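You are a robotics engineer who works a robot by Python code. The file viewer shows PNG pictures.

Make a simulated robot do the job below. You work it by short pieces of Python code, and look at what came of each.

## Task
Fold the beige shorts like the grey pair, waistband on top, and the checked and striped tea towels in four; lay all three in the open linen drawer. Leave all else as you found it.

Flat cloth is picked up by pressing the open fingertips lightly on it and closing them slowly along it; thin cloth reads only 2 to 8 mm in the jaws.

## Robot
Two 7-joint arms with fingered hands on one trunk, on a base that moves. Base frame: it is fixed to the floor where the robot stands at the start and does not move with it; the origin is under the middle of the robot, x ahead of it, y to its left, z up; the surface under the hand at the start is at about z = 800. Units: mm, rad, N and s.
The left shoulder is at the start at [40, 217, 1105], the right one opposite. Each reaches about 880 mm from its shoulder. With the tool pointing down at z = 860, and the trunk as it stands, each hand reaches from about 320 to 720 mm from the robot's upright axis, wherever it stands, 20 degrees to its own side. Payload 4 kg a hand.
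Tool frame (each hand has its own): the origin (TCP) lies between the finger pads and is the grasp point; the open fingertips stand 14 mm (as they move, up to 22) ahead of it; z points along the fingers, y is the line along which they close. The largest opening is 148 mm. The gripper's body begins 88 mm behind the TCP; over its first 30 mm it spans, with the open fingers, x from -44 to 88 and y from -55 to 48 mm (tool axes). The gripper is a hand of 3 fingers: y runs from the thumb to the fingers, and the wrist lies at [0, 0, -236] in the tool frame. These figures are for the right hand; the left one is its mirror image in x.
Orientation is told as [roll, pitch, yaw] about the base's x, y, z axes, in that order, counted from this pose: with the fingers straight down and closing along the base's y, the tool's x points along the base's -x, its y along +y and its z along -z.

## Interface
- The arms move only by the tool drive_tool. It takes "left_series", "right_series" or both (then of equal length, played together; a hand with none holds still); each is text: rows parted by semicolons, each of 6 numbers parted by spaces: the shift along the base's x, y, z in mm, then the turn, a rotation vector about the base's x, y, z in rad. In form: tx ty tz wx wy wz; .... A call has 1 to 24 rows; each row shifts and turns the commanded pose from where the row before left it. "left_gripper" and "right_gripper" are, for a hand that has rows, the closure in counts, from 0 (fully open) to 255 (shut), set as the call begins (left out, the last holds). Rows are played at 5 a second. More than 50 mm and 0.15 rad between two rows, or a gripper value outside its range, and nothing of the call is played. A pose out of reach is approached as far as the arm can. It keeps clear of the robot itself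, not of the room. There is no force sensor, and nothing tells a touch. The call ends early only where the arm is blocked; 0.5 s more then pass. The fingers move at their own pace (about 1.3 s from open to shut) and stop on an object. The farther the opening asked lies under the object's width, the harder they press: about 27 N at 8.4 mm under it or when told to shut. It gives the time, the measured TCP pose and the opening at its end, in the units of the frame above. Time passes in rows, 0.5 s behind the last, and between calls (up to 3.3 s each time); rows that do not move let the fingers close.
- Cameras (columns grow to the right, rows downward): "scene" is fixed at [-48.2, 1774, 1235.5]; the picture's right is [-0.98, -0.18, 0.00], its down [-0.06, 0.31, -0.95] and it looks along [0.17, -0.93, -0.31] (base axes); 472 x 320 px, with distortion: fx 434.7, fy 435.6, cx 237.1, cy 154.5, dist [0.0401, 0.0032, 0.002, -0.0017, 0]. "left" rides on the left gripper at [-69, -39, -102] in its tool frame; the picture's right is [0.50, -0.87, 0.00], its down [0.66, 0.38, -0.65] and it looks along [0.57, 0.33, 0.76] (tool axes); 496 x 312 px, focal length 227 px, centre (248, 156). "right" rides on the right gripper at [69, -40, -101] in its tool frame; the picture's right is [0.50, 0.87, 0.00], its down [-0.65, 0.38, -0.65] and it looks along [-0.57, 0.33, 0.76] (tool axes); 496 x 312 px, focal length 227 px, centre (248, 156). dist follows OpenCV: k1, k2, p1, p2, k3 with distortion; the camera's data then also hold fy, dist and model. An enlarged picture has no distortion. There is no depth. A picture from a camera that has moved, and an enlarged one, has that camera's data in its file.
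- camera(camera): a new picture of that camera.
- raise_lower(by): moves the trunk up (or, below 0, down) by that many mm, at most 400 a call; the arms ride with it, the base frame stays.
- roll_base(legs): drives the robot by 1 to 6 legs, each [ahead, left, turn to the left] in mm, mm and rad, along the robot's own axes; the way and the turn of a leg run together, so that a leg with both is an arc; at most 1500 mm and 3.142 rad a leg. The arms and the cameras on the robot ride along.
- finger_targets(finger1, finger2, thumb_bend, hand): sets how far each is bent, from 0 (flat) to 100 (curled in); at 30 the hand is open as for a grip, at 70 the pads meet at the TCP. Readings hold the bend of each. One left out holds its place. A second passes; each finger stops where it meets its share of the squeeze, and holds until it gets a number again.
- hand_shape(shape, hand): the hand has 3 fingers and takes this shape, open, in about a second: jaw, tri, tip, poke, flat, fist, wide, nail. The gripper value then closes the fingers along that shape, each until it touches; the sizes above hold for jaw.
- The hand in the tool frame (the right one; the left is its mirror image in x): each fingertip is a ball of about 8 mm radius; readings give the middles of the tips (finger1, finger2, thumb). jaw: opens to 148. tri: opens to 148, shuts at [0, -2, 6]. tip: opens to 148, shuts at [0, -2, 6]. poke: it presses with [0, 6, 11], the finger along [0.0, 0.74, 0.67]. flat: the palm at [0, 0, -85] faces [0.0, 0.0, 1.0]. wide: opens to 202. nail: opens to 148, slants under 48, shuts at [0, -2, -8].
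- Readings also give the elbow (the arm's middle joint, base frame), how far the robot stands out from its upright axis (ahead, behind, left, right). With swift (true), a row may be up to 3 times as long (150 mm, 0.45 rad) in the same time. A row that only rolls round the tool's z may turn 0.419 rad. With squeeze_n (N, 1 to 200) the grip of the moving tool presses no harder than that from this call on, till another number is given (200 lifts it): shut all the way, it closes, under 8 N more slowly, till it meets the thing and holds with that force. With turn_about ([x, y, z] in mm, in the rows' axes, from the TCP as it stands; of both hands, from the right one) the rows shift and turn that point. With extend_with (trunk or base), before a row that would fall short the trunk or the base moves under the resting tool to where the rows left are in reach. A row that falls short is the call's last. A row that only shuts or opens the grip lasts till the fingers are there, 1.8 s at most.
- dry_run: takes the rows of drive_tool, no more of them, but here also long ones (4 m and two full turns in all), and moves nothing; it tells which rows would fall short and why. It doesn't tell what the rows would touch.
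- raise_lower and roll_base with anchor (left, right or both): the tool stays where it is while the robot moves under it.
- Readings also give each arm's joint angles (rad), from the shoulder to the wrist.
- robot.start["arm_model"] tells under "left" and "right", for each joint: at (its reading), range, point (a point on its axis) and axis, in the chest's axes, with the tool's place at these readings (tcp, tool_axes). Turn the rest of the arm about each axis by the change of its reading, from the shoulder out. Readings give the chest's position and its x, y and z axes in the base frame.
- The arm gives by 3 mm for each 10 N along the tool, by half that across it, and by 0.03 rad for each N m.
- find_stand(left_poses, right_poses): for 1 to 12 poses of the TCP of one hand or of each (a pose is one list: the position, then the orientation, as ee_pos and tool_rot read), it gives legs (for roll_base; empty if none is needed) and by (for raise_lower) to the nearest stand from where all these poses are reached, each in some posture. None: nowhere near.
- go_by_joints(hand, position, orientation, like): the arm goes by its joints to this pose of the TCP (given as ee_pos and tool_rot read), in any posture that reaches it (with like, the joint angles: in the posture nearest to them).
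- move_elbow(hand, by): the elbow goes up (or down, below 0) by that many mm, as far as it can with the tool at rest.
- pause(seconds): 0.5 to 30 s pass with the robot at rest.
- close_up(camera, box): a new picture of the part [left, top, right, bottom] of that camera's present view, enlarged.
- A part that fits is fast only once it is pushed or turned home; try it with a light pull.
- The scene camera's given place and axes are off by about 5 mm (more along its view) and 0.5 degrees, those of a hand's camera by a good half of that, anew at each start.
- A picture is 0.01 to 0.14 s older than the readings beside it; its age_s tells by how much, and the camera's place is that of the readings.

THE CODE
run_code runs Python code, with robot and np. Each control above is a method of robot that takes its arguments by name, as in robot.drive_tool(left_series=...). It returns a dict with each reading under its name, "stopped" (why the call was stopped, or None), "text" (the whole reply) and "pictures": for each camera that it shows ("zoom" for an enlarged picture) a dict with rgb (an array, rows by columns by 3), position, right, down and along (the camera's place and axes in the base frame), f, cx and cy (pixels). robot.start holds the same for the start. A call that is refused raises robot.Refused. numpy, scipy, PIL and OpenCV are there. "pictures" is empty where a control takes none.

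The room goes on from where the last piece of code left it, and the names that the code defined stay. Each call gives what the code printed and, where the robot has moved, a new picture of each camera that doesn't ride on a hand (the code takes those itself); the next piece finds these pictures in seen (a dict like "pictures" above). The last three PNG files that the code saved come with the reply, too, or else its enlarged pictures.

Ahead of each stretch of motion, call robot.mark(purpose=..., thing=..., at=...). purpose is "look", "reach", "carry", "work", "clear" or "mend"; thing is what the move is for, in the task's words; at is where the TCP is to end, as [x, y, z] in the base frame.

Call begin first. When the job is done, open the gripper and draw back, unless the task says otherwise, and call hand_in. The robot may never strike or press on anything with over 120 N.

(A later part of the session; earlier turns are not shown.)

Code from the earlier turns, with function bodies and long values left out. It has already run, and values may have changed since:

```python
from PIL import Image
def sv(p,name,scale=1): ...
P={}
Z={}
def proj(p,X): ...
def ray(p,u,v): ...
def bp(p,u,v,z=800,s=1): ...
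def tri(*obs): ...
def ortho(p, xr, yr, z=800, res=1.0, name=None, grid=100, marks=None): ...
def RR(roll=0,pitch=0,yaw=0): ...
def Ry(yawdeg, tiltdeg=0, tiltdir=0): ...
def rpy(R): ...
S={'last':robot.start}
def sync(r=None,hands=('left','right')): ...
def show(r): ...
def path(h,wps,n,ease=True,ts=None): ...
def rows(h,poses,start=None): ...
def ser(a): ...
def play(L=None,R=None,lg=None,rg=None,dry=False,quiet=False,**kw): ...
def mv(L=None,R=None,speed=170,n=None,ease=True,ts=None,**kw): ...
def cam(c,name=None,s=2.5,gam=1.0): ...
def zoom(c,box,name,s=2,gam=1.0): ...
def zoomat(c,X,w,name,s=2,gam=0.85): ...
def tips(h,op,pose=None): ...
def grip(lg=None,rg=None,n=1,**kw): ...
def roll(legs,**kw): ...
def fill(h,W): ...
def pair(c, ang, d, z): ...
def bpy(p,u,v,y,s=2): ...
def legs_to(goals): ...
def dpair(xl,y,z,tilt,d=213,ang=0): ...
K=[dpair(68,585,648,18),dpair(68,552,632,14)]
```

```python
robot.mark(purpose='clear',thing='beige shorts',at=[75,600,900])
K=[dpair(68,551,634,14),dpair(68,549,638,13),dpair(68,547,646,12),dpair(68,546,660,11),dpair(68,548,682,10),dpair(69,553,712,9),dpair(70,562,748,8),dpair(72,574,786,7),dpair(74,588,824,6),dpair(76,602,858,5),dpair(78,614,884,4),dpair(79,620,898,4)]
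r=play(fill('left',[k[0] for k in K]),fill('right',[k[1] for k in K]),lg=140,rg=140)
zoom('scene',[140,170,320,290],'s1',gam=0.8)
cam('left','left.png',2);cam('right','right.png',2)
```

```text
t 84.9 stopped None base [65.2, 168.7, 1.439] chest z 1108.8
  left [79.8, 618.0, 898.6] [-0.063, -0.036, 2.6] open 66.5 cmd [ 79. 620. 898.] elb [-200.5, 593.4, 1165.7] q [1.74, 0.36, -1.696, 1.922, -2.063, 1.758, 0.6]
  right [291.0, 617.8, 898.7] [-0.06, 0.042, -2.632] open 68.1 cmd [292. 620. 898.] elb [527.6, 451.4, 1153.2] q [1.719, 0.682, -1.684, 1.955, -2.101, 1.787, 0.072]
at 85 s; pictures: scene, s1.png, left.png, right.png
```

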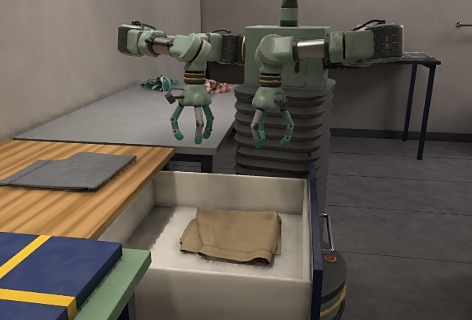

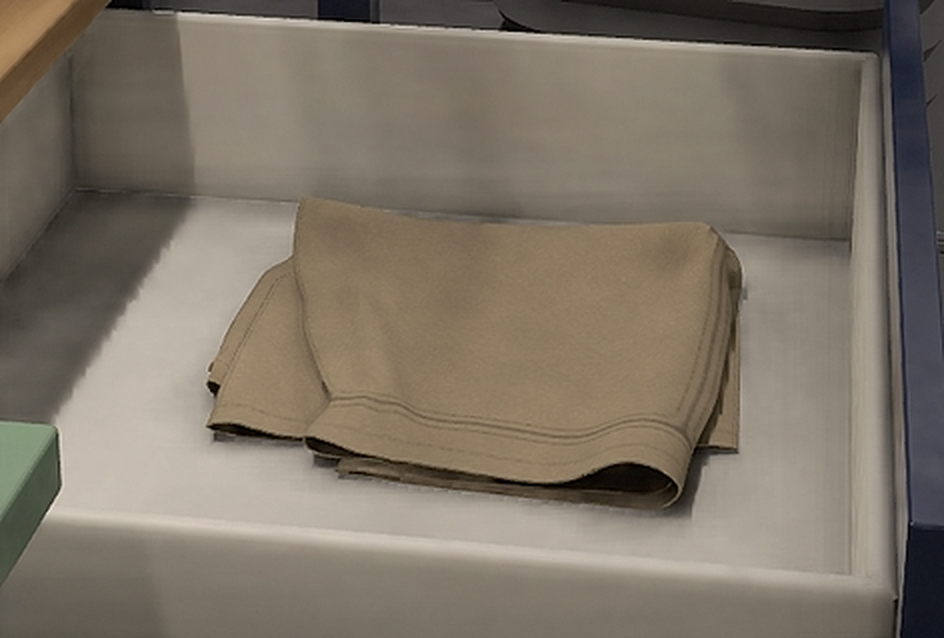

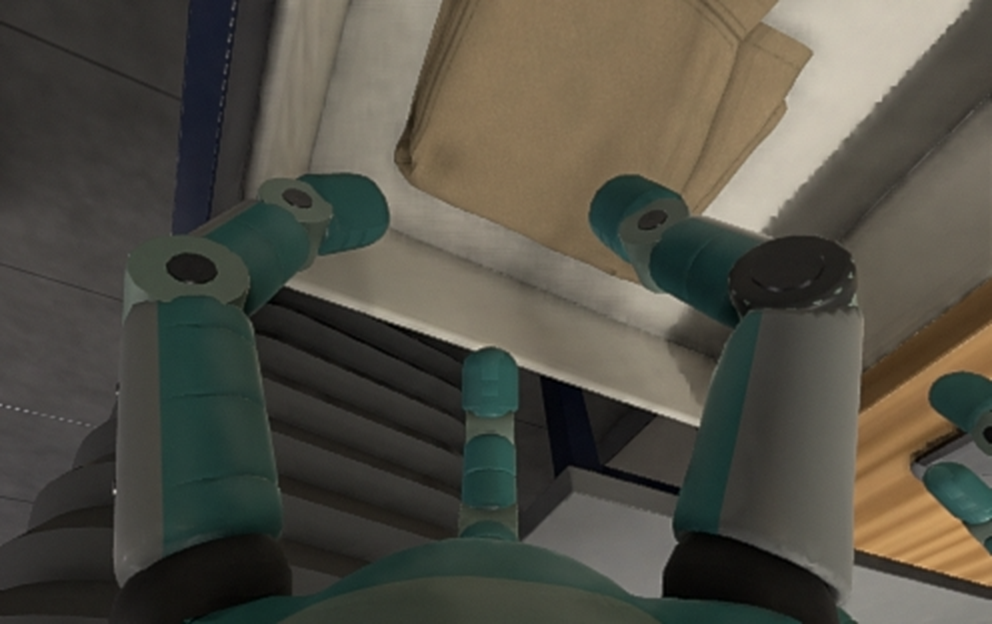

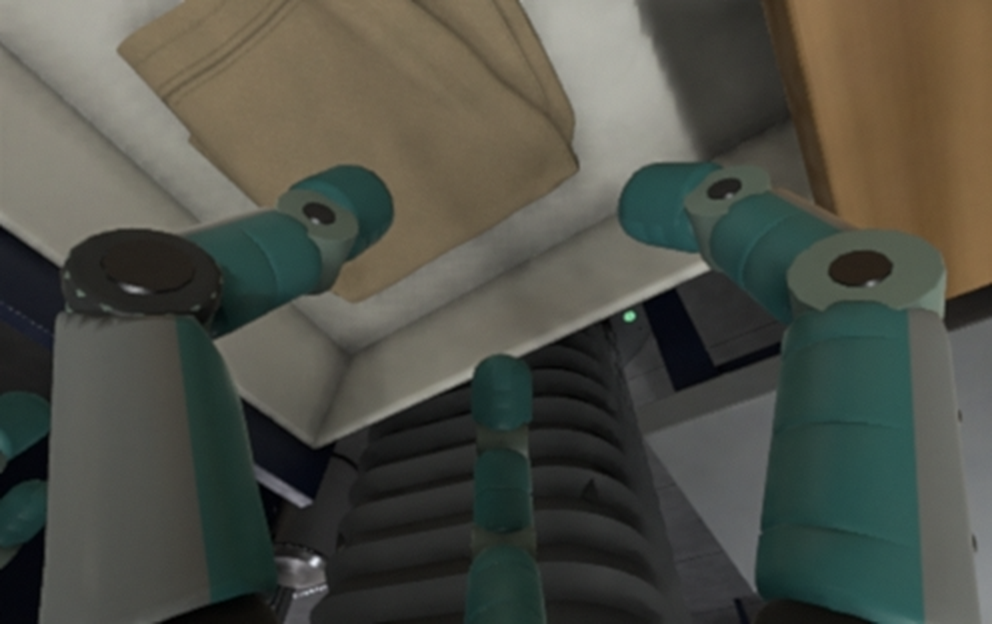

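```python
a=ortho(Z['s1'],(-60,440),(440,1040),z=615,res=1,name='o1.png',grid=50)
b=ortho(P['left'],(-60,440),(440,1040),z=615,res=1,name='o2.png',grid=50)
c=ortho(P['right'],(-60,440),(440,1040),z=615,res=1,name='o3.png',grid=50)
Image.fromarray(np.hstack([np.array(Image.open(f'o{i}.png')) for i in (1,2,3)])).save('oo.png')
zoom('scene',[130,62,200,108],'t1',gam=0.8,s=2.5)
```

```text
at 85 s; pictures: o3.png, oo.png, t1.png
```

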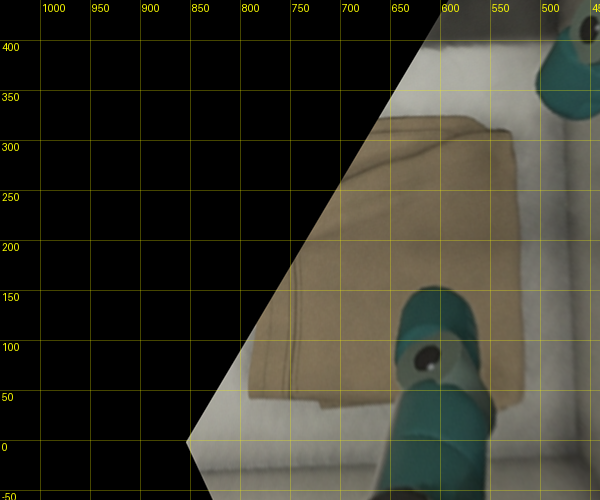

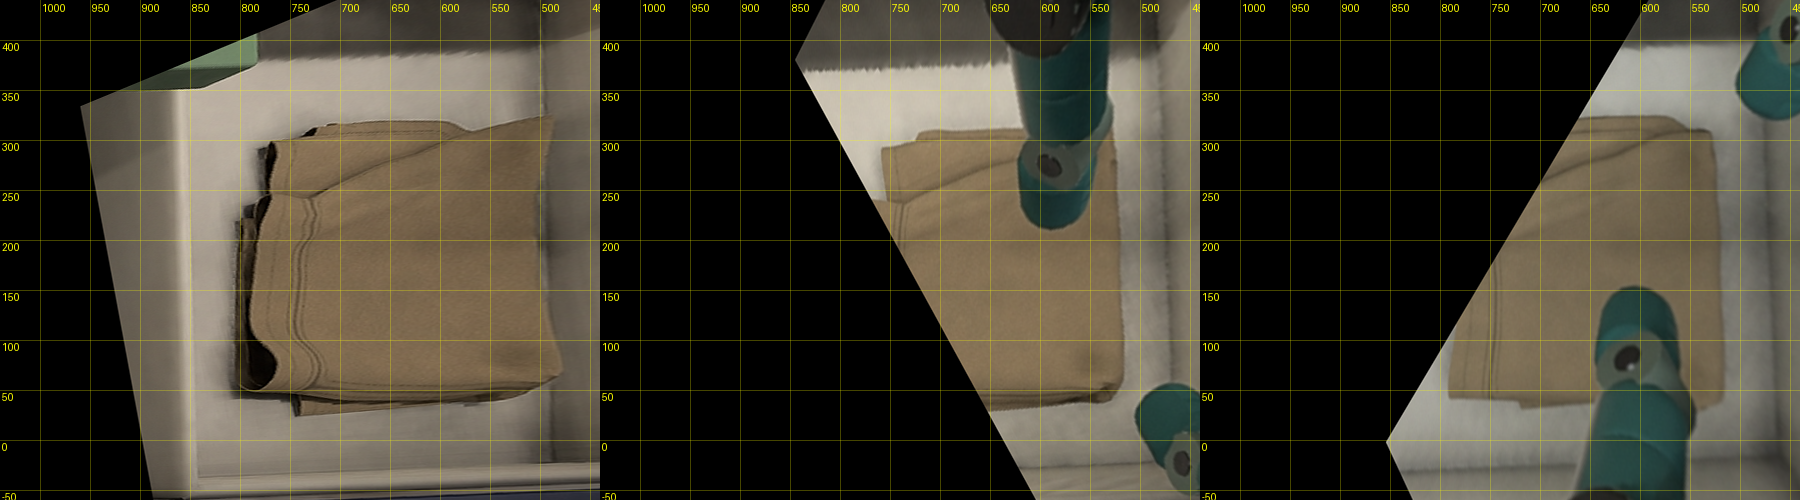

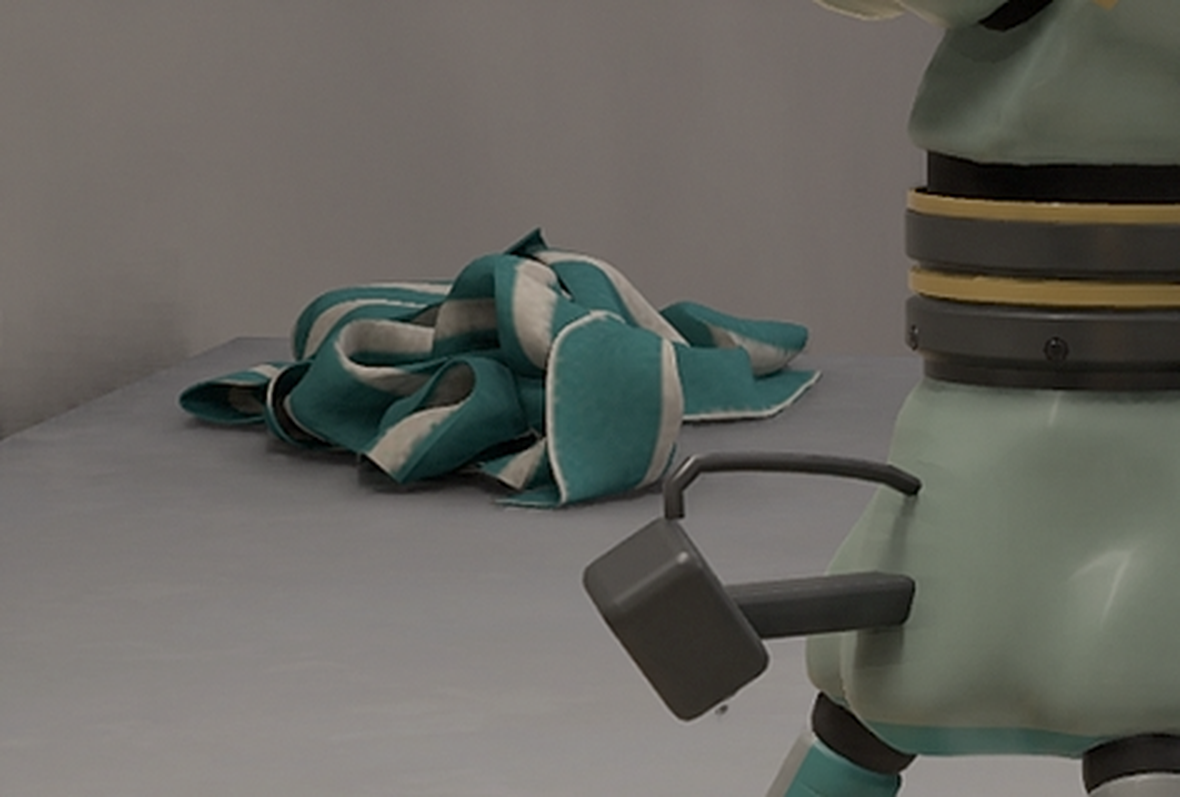

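```python
def W2(pt,yaw=None):
    x,y,th=S['last']['robot x, y, heading']; c,s=np.cos(th),np.sin(th)
    return (x+c*pt[0]-s*pt[1],y+s*pt[0]+c*pt[1],pt[2])
def hd(): return np.degrees(S['last']['robot x, y, heading'][2])
robot.mark(purpose='reach',thing='checked tea towel',at=[545,-470,1000])
r=mv(L=[(W2((530,120,1000)),Ry(hd()+112))],R=[(W2((530,-160,1000)),Ry(hd()+68))],lg=60,rg=60,speed=200)
lg=legs_to([(5,40,0.95),(15,-590,0.0)]); print(lg)
```

```text
t 87.4 stopped None base [65.2, 168.7, 1.439] chest z 1108.8
  left [15.4, 707.3, 1000.2] [-0.006, -0.006, -2.888] open 112.3 cmd [  15.9  709.9 1000. ] elb [-234.8, 575.3, 1216.2] q [1.895, 0.449, -1.667, 1.539, -1.95, 1.993, 0.813]
  right [294.1, 670.9, 999.8] [-0.004, 0.001, 2.626] open 111.3 cmd [ 293.5  673.1 1000. ] elb [487.6, 471.0, 1198.8] q [1.852, 0.553, -1.599, 1.571, -2.047, 2.086, 0.7]
[[-143.2, 8.8, -0.489], [-290.0, -586.6, -0.95]]
at 87 s; pictures: scene
```

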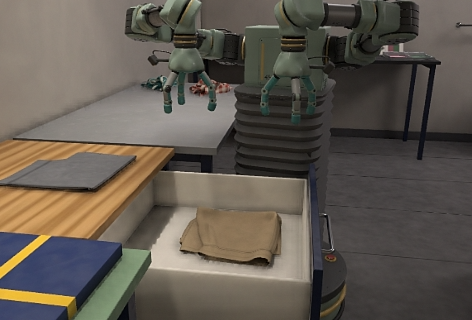

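```python
lg=legs_to([(5,40,0.95),(0,-130,0.0),(30,-590,0.0)]); print(lg)
r=roll(lg)
zoom('scene',[170,55,260,115],'t1',gam=0.8,s=2.5)
cam('left','left.png',2.5,0.8);cam('right','right.png',2.5,0.8)
```

```text
[[-143.2, 8.8, -0.489], [-85.4, -154.6, -0.95], [30.0, -460.0, 0.0]]
t 94.6 stopped None base [27.1, -589.1, 0.005] chest z 1108.4
  left [552.2, -472.5, 999.6] [-0.001, -0.005, 1.956] open 112.3 cmd [ 552.2 -472.5  999.6] elb [394.1, -246.5, 1217.7] q [1.894, 0.447, -1.667, 1.538, -1.946, 1.995, 0.81]
  right [552.9, -754.3, 1000.0] [-0.003, 0.002, 1.188] open 111.3 cmd [ 552.9 -754.3 1000. ] elb [378.2, -970.8, 1198.0] q [1.85, 0.553, -1.599, 1.571, -2.047, 2.084, 0.7]
at 95 s; pictures: scene, t1.png, left.png, right.png
```

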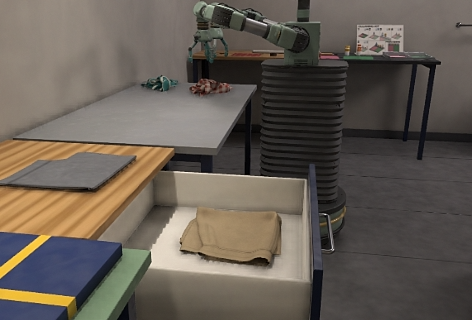

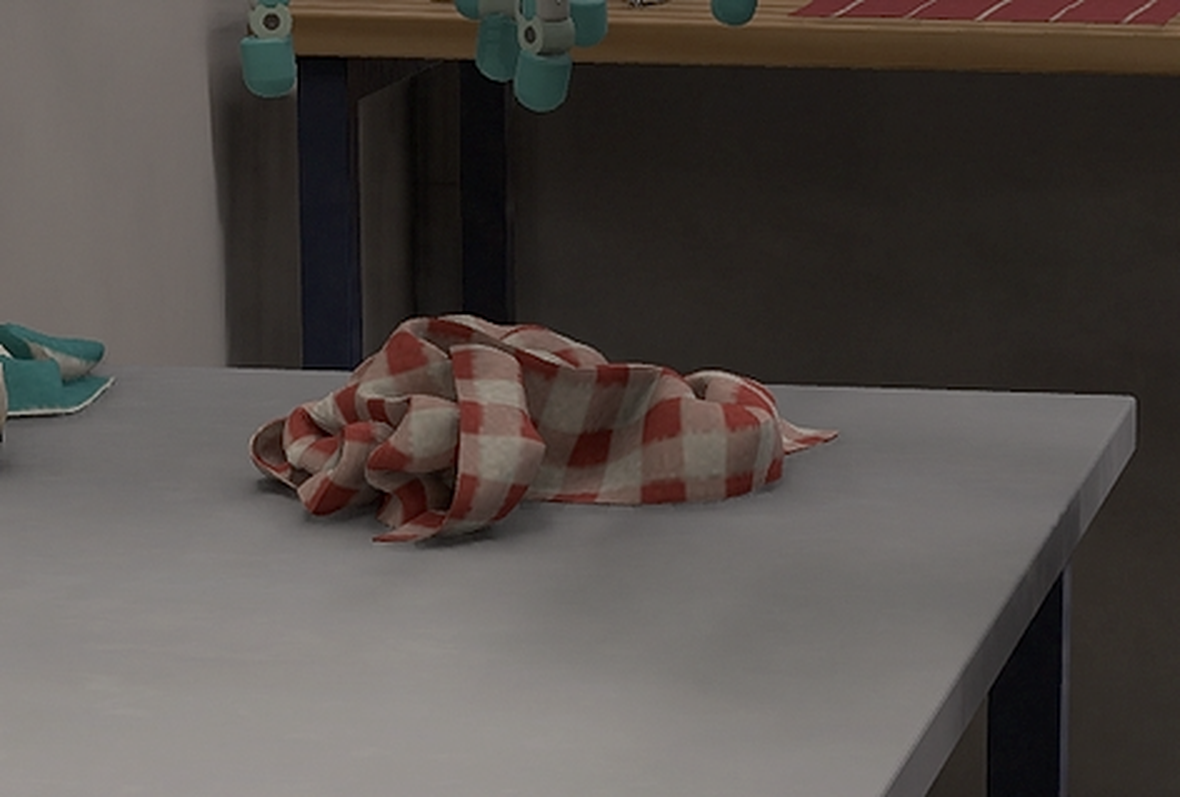

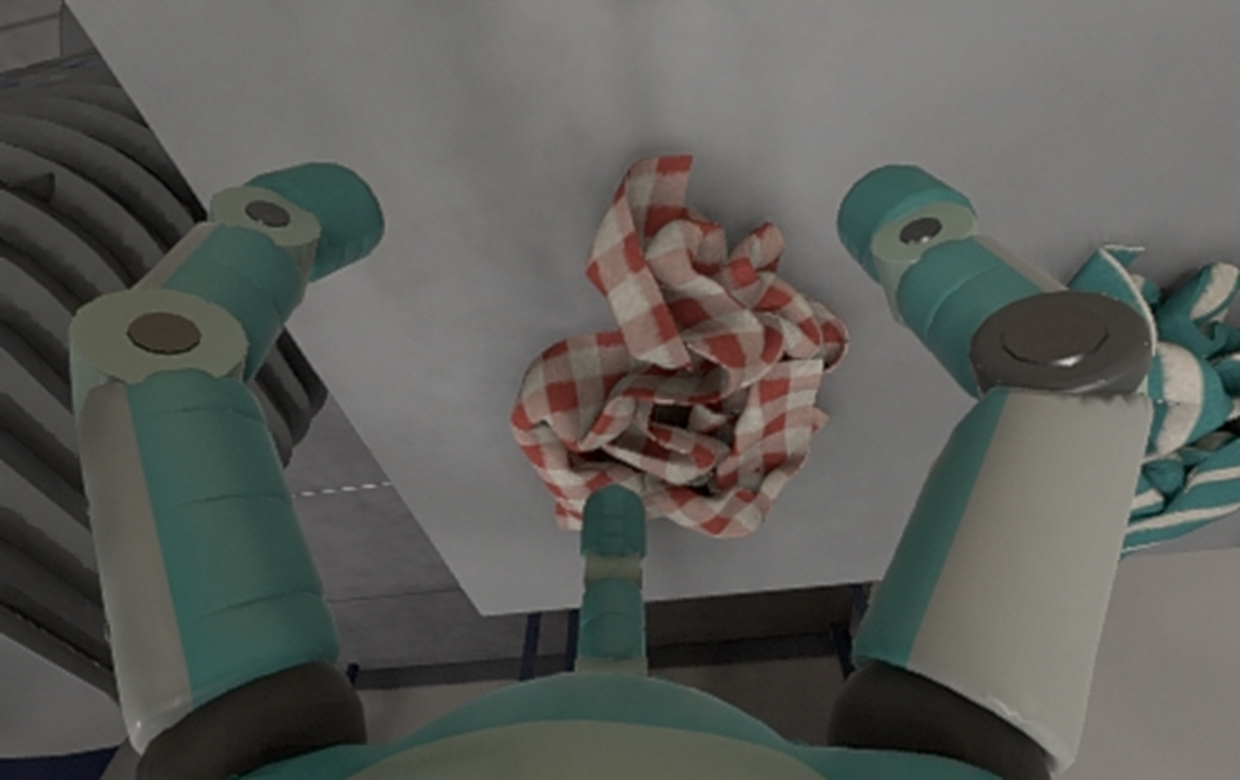

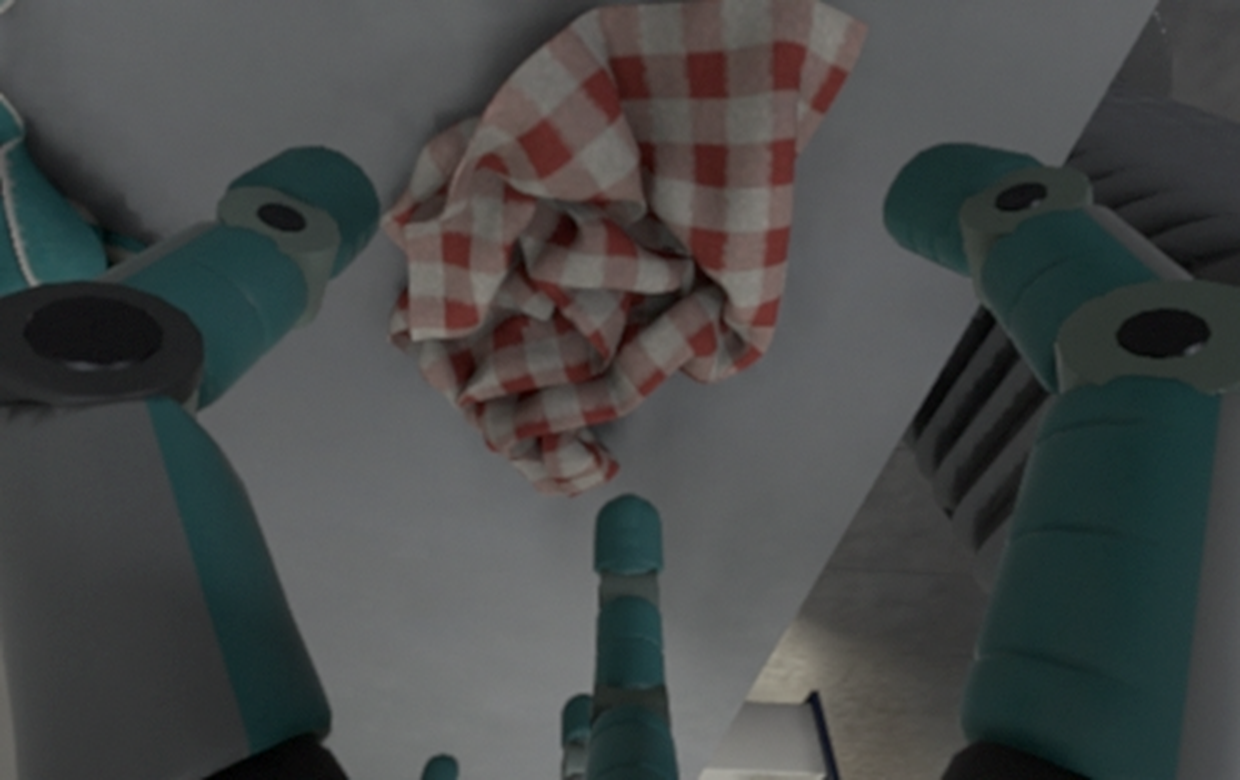

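```python
zoom('left',[160,55,380,222],'lz',gam=0.7,s=3)
zoom('right',[130,0,370,205],'rz',gam=0.65,s=3)
zoom('scene',[185,72,237,100],'t1',gam=0.7,s=3)
```

```text
at 95 s; pictures: lz.png, rz.png, t1.png
```

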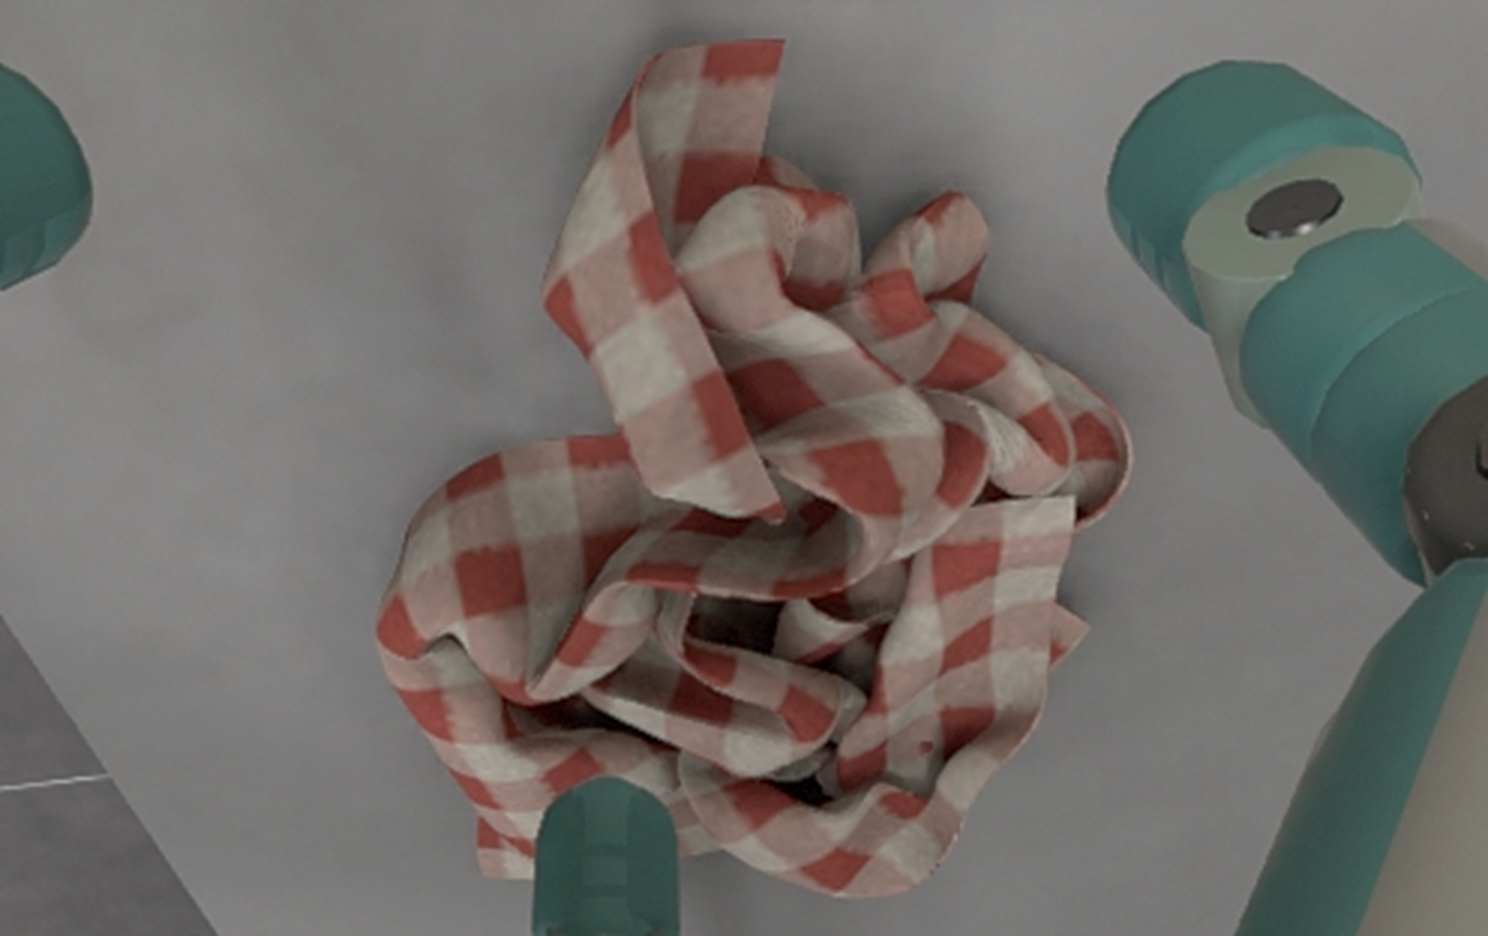

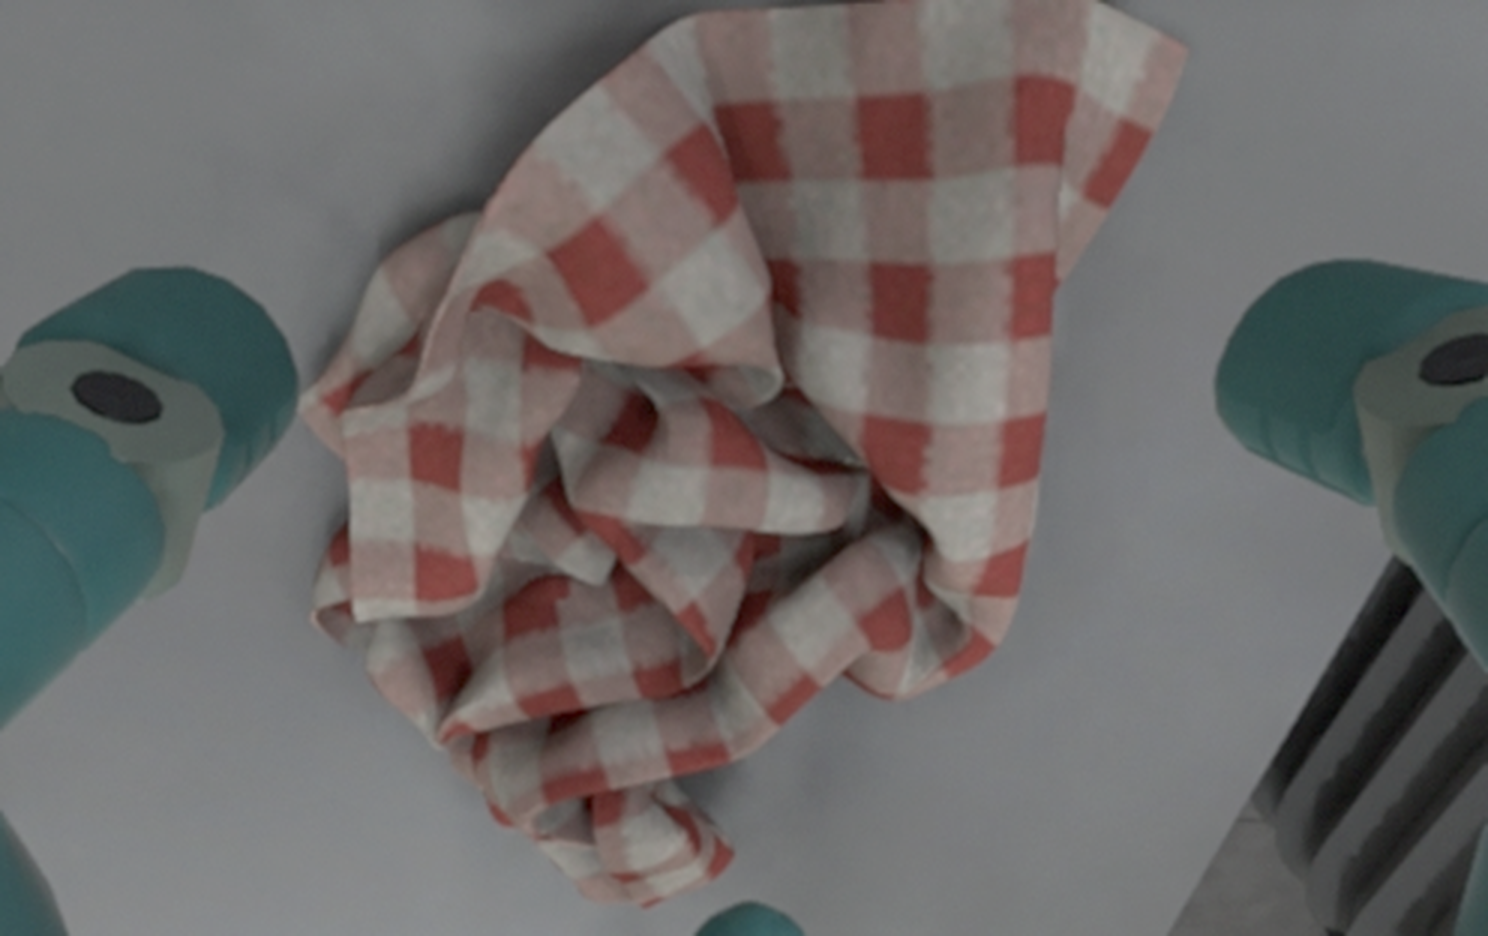

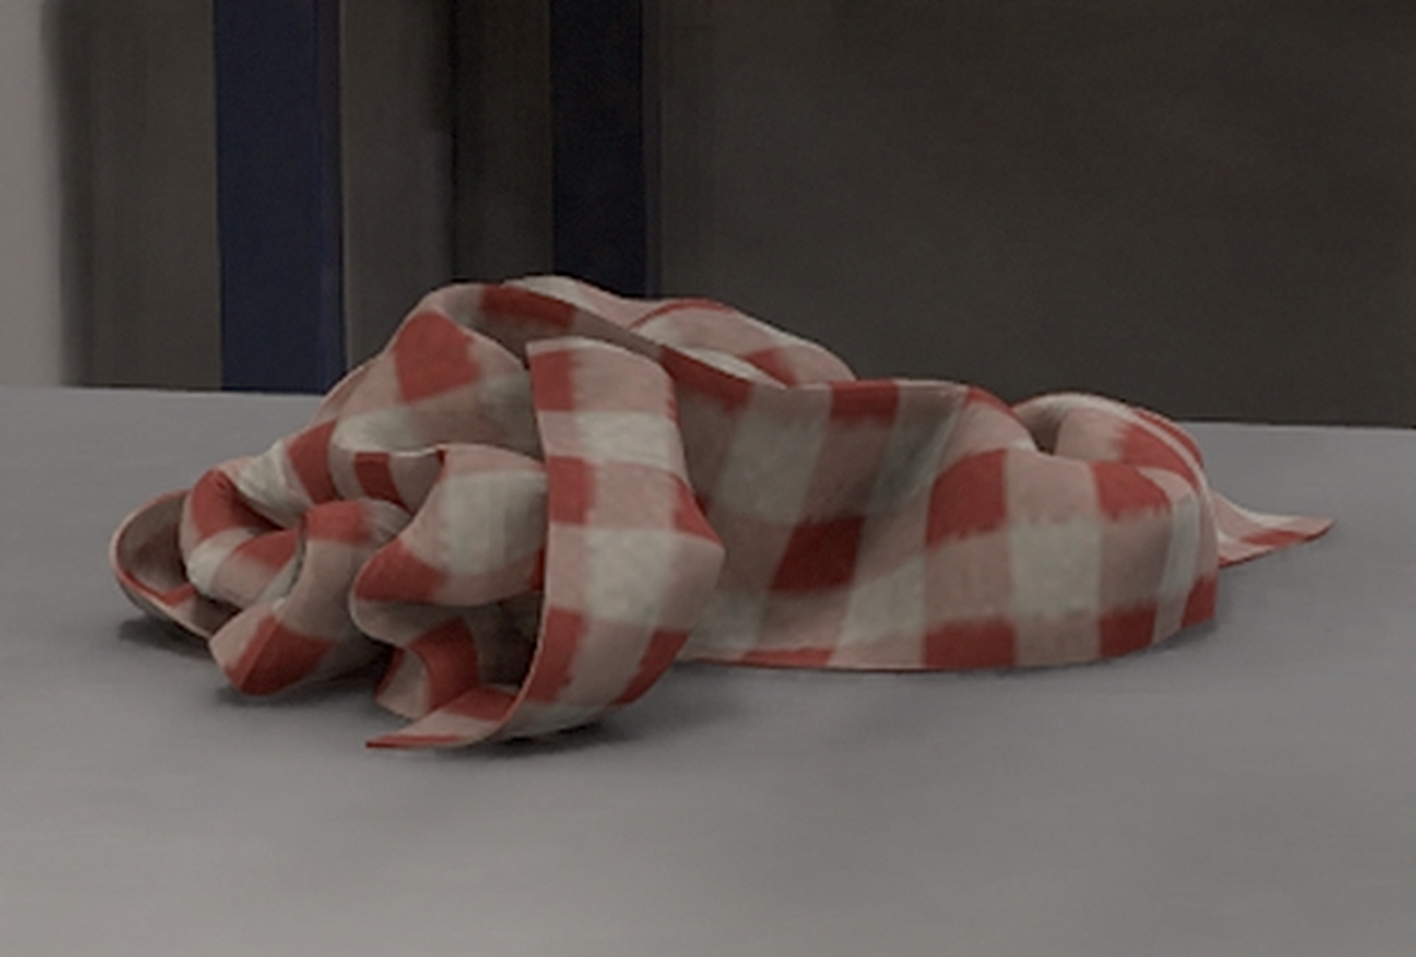

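```python
A,e=tri((Z['lz'],783,40,3),(Z['t1'],368,745,3));print('A',A,e)
B,e=tri((Z['rz'],1187,48,3),(Z['t1'],1333,520,3),(Z['lz'],482,877,3));print('B',B,e)
C,e=tri((Z['lz'],1075,497,3),(Z['rz'],356,620,3));print('C',C,e)
D,e=tri((Z['lz'],1090,627,3),(Z['rz'],300,410,3));print('D',D,e)
print('A cells',[np.round(bp(Z['lz'],u,v,803,3)) for u,v in [(783,40),(778,78),(764,155),(705,45),(700,75),(690,153),(675,220)]])
print('B cells',[np.round(bp(Z['rz'],u,v,806,3)) for u,v in [(1187,48),(1152,132),(1112,207),(1057,290),(1120,120),(1100,0)]])
_=ortho(Z['lz'],(400,720),(-820,-440),z=805,res=0.5,name='o1.png',grid=50)
_=ortho(Z['rz'],(400,720),(-820,-440),z=808,res=0.5,name='o2.png',grid=50)
```

```text
A [ 587.18866892 -496.74796818  799.4557685 ] [0.4, 0.4]
B [ 449.44402888 -806.22474353  797.61611046] [2.1, 0.8, 1.7]
C [ 657.99341097 -621.08680367  824.27519419] [0.0, 0.0]
D [ 671.88095335 -685.35515824  810.46629802] [0.1, 0.1]
A cells [array([ 587., -495.,  803.]), array([ 586., -504.,  803.]), array([ 581., -522.,  803.]), array([ 570., -494.,  803.]), array([ 568., -501.,  803.]), array([ 564., -519.,  803.]), array([ 558., -536.,  803.])]
B cells [array([ 450., -807.,  806.]), array([ 452., -789.,  806.]), array([ 455., -771.,  806.]), array([ 462., -749.,  806.]), array([ 461., -791.,  806.]), array([ 475., -814.,  806.])]
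at 95 s; pictures: o1.png, o2.png
```

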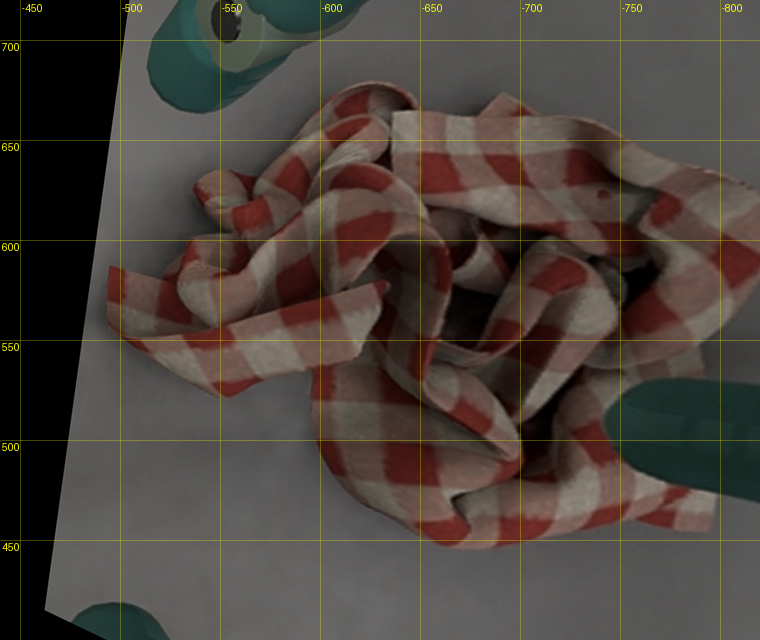

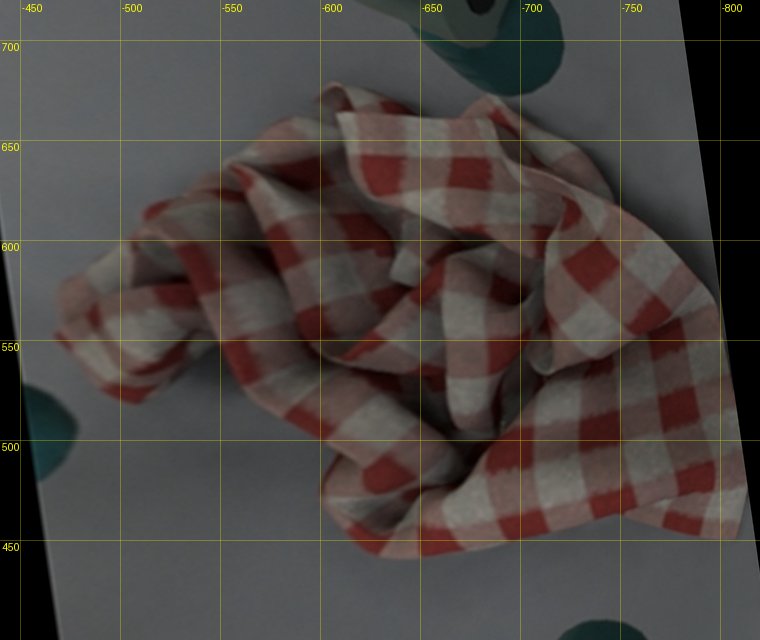

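```python
robot.mark(purpose='reach',thing='checked tea towel',at=[474,-800,872])
r=mv(R=[((500,-795,930),Ry(58)),((474,-800,872),Ry(50))],rg=175,speed=160)
cam('right','right.png',2.5,0.7)
_=ortho(P['right'],(400,600),(-880,-680),z=803,res=0.25,name='o2.png',grid=25,marks=tips('right',46))
zoom('left',[190,150,290,222],'lz',gam=0.7,s=2)
```

```text
t 96.1 stopped None base [27.1, -589.1, 0.005] chest z 1108.4
  left [552.1, -472.0, 999.6] [-0.001, -0.005, 1.956] open 112.3 cmd [ 552.2 -472.5  999.6] elb [392.1, -240.7, 1214.4] q [1.894, 0.447, -1.667, 1.536, -1.946, 1.993, 0.81]
  right [471.9, -801.6, 873.0] [-0.002, -0.002, 0.872] open 47.3 cmd [ 474. -800.  872.] elb [337.7, -1047.7, 1104.7] q [1.557, 0.81, -1.545, 2.016, -2.206, 1.932, 1.278]
at 96 s; pictures: scene, right.png, o2.png, lz.png
```

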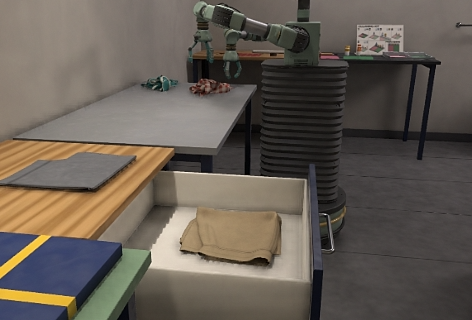

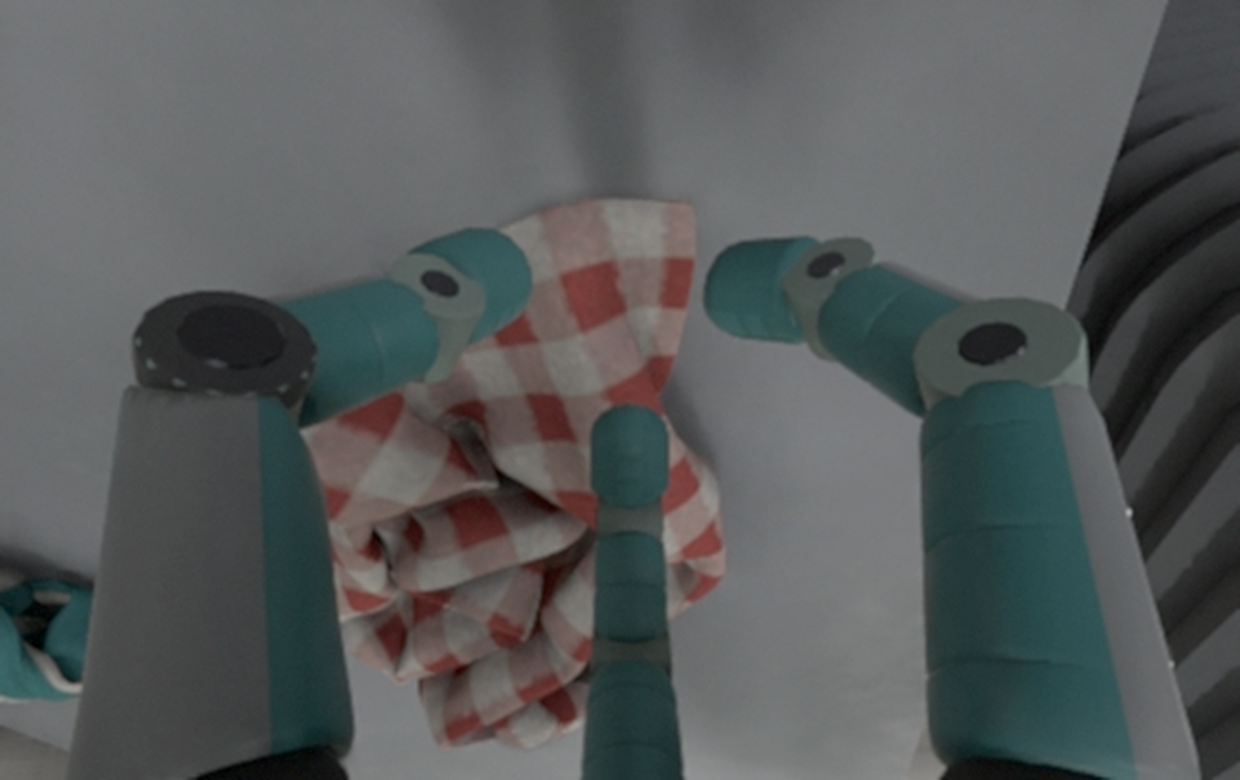

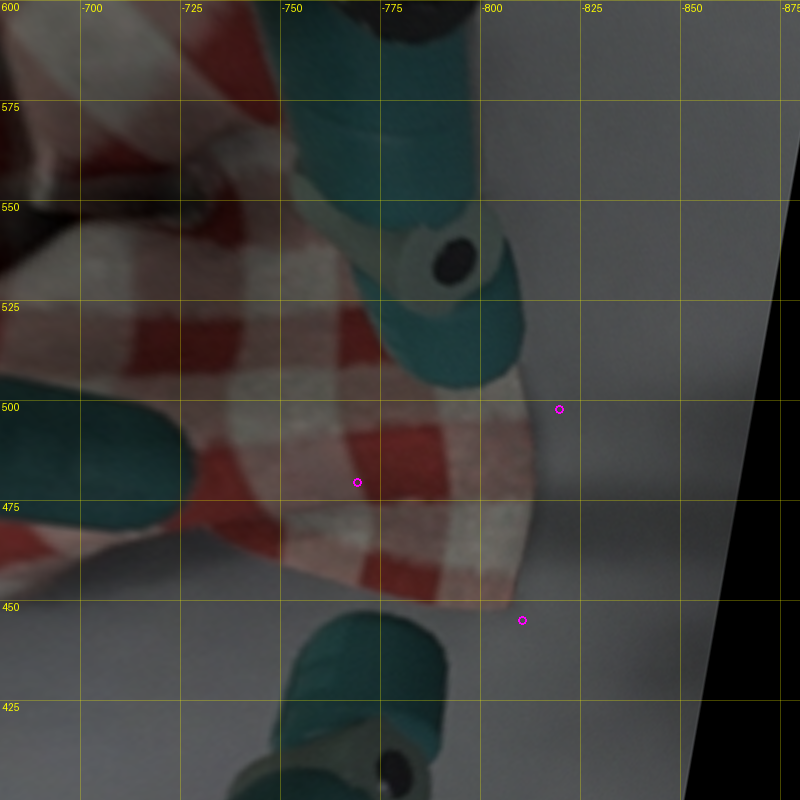

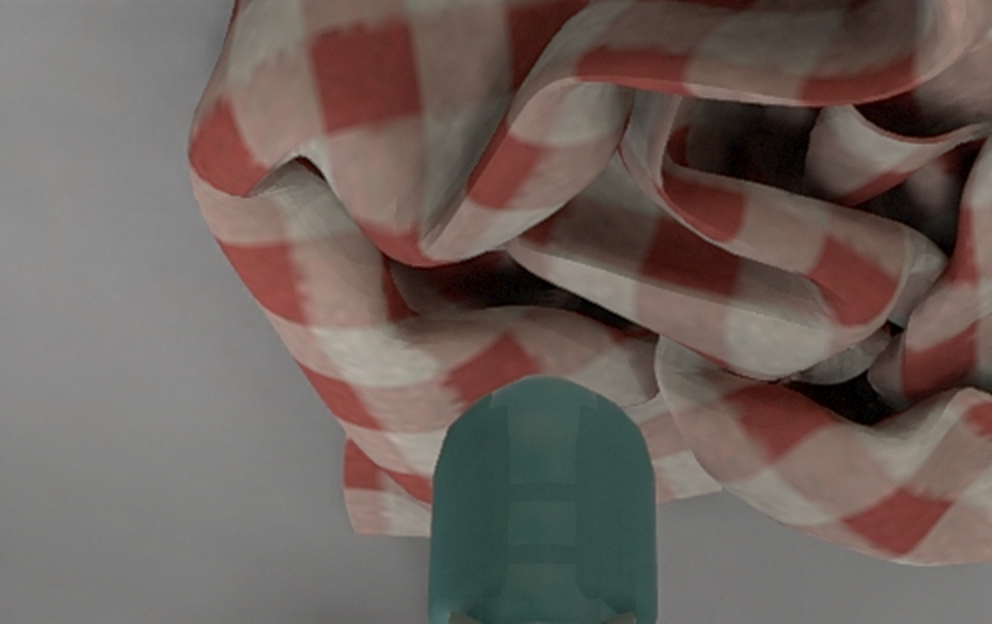

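```python
robot.mark(purpose='reach',thing='checked tea towel',at=[478,-792,812])
r=mv(R=[((478,-792,830),Ry(54)),((478,-792,811.5),None)],speed=90)
cam('right','r0.png',2,0.7)
r=robot.finger_targets(finger1=71,finger2=71,thumb_bend=71,hand='right'); show(r); print(r['right_bend'],r['right_fingertips'])
cam('right','right.png',2,0.7)
zoom('left',[190,150,290,222],'lz',gam=0.7,s=2)
```

```text
t 97.4 stopped None base [27.1, -589.1, 0.005] chest z 1108.5
  left [551.7, -471.4, 1000.3] [-0.001, -0.005, 1.956] open 112.3 cmd [ 552.2 -472.5  999.6] elb [391.3, -241.9, 1215.0] q [1.894, 0.447, -1.667, 1.536, -1.946, 1.993, 0.81]
  right [478.9, -790.3, 814.4] [0.002, -0.005, 0.946] open 45.9 cmd [ 478.  -792.   811.5] elb [342.4, -1040.7, 1072.4] q [1.443, 0.771, -1.581, 1.967, -2.271, 1.822, 1.251]
t 98.7 stopped None base [27.1, -589.1, 0.005] chest z 1108.4
  left [552.0, -471.5, 1000.1] [-0.001, -0.005, 1.956] open 112.3 cmd [ 552.2 -472.5  999.6] elb [390.8, -238.2, 1214.7] q [1.894, 0.447, -1.669, 1.534, -1.946, 1.993, 0.808]
  right [478.1, -790.7, 814.9] [0.0, -0.003, 0.947] open 8.0 cmd [ 478.  -792.   811.5] elb [347.2, -1039.2, 1074.0] q [1.447, 0.771, -1.583, 1.965, -2.269, 1.827, 1.248]
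[63.0, 67.0, 72.0] [[18.0, 10.2, 7.5], [-8.8, 9.7, 7.1], [0.4, -4.2, 3.7]]
at 99 s; pictures: scene, r0.png, right.png, lz.png
```

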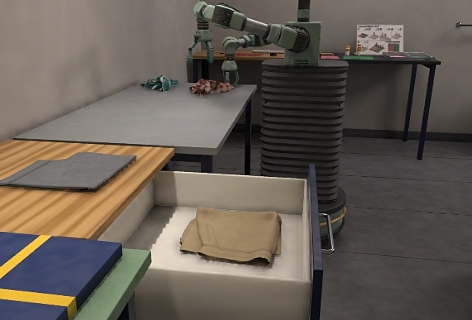

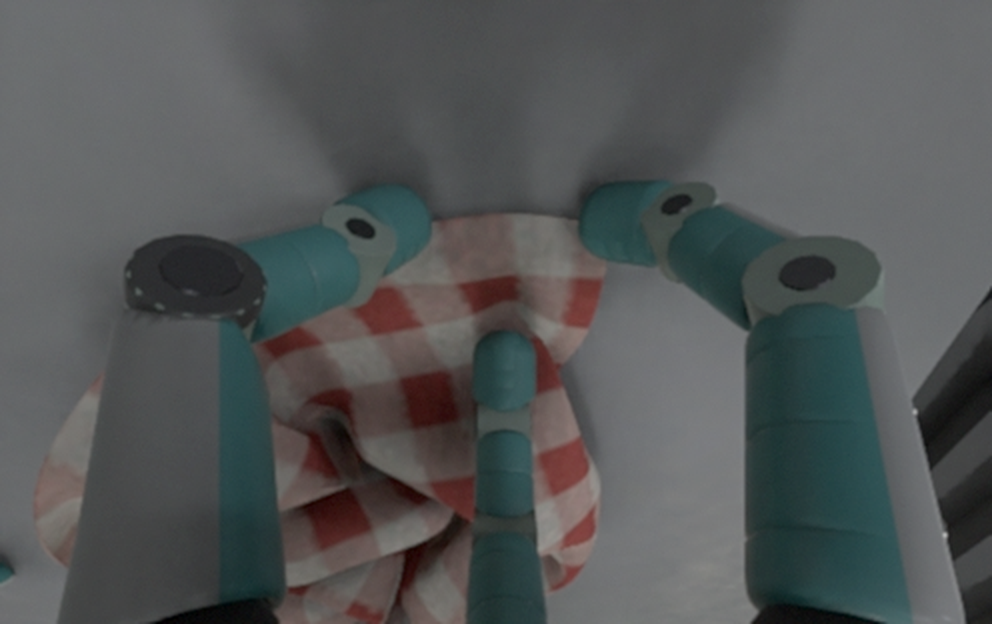

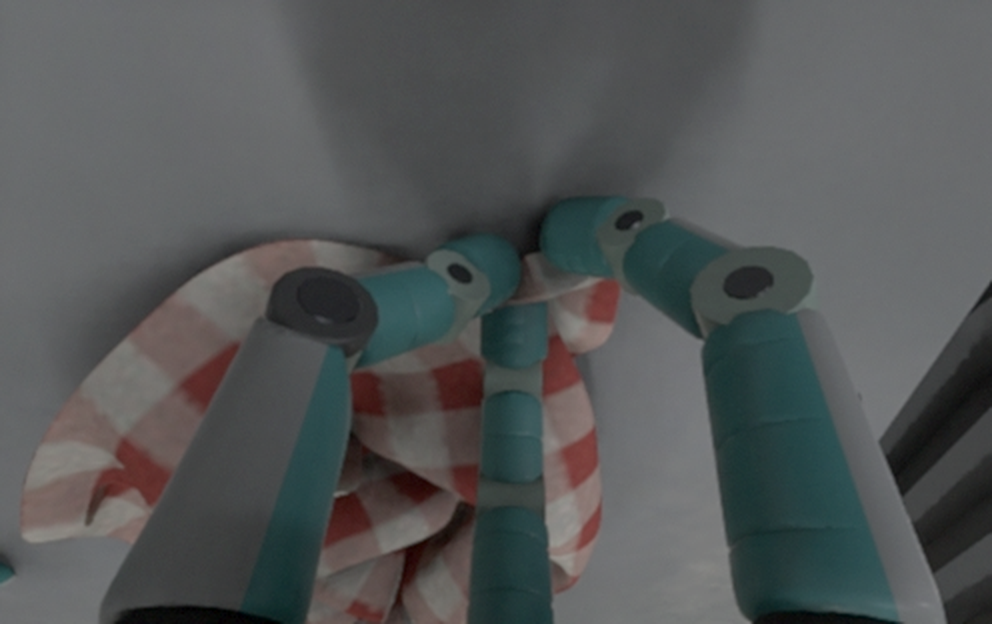

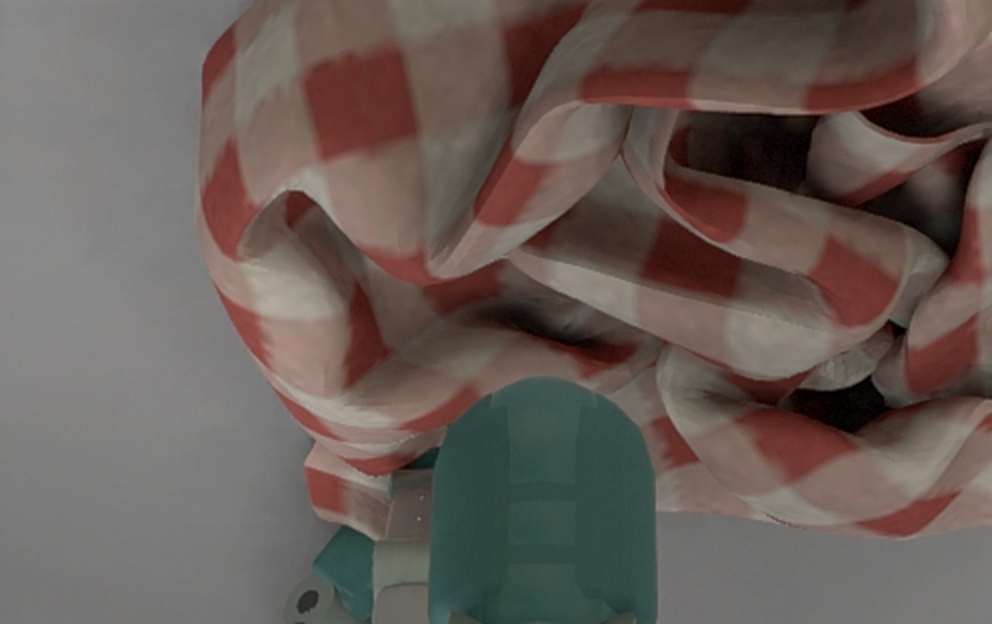

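```python
robot.mark(purpose='work',thing='checked tea towel',at=[482,-780,880])
r=mv(R=[((482,-780,880),None)],speed=90); print(r['right_bend'],r['right_fingertips'])
zoom('right',[170,70,330,200],'rz',gam=0.65,s=2)
zoom('scene',[185,55,250,100],'t1',gam=0.7,s=2)
```

```text
t 100.7 stopped None base [27.1, -589.1, 0.005] chest z 1108.1
  left [551.7, -472.1, 1000.0] [-0.001, -0.005, 1.956] open 112.3 cmd [ 552.2 -472.5  999.6] elb [389.7, -242.6, 1216.7] q [1.894, 0.447, -1.667, 1.536, -1.946, 1.993, 0.81]
  right [482.2, -779.1, 882.0] [0.002, -0.002, 0.944] open 11.1 cmd [ 482. -780.  880.] elb [355.0, -1028.4, 1110.8] q [1.58, 0.742, -1.546, 1.965, -2.19, 1.943, 1.216]
[62.0, 68.0, 70.0] [[19.7, 10.7, 6.9], [-7.5, 6.6, 6.7], [-0.4, -7.2, 5.3]]
at 101 s; pictures: scene, rz.png, t1.png
```

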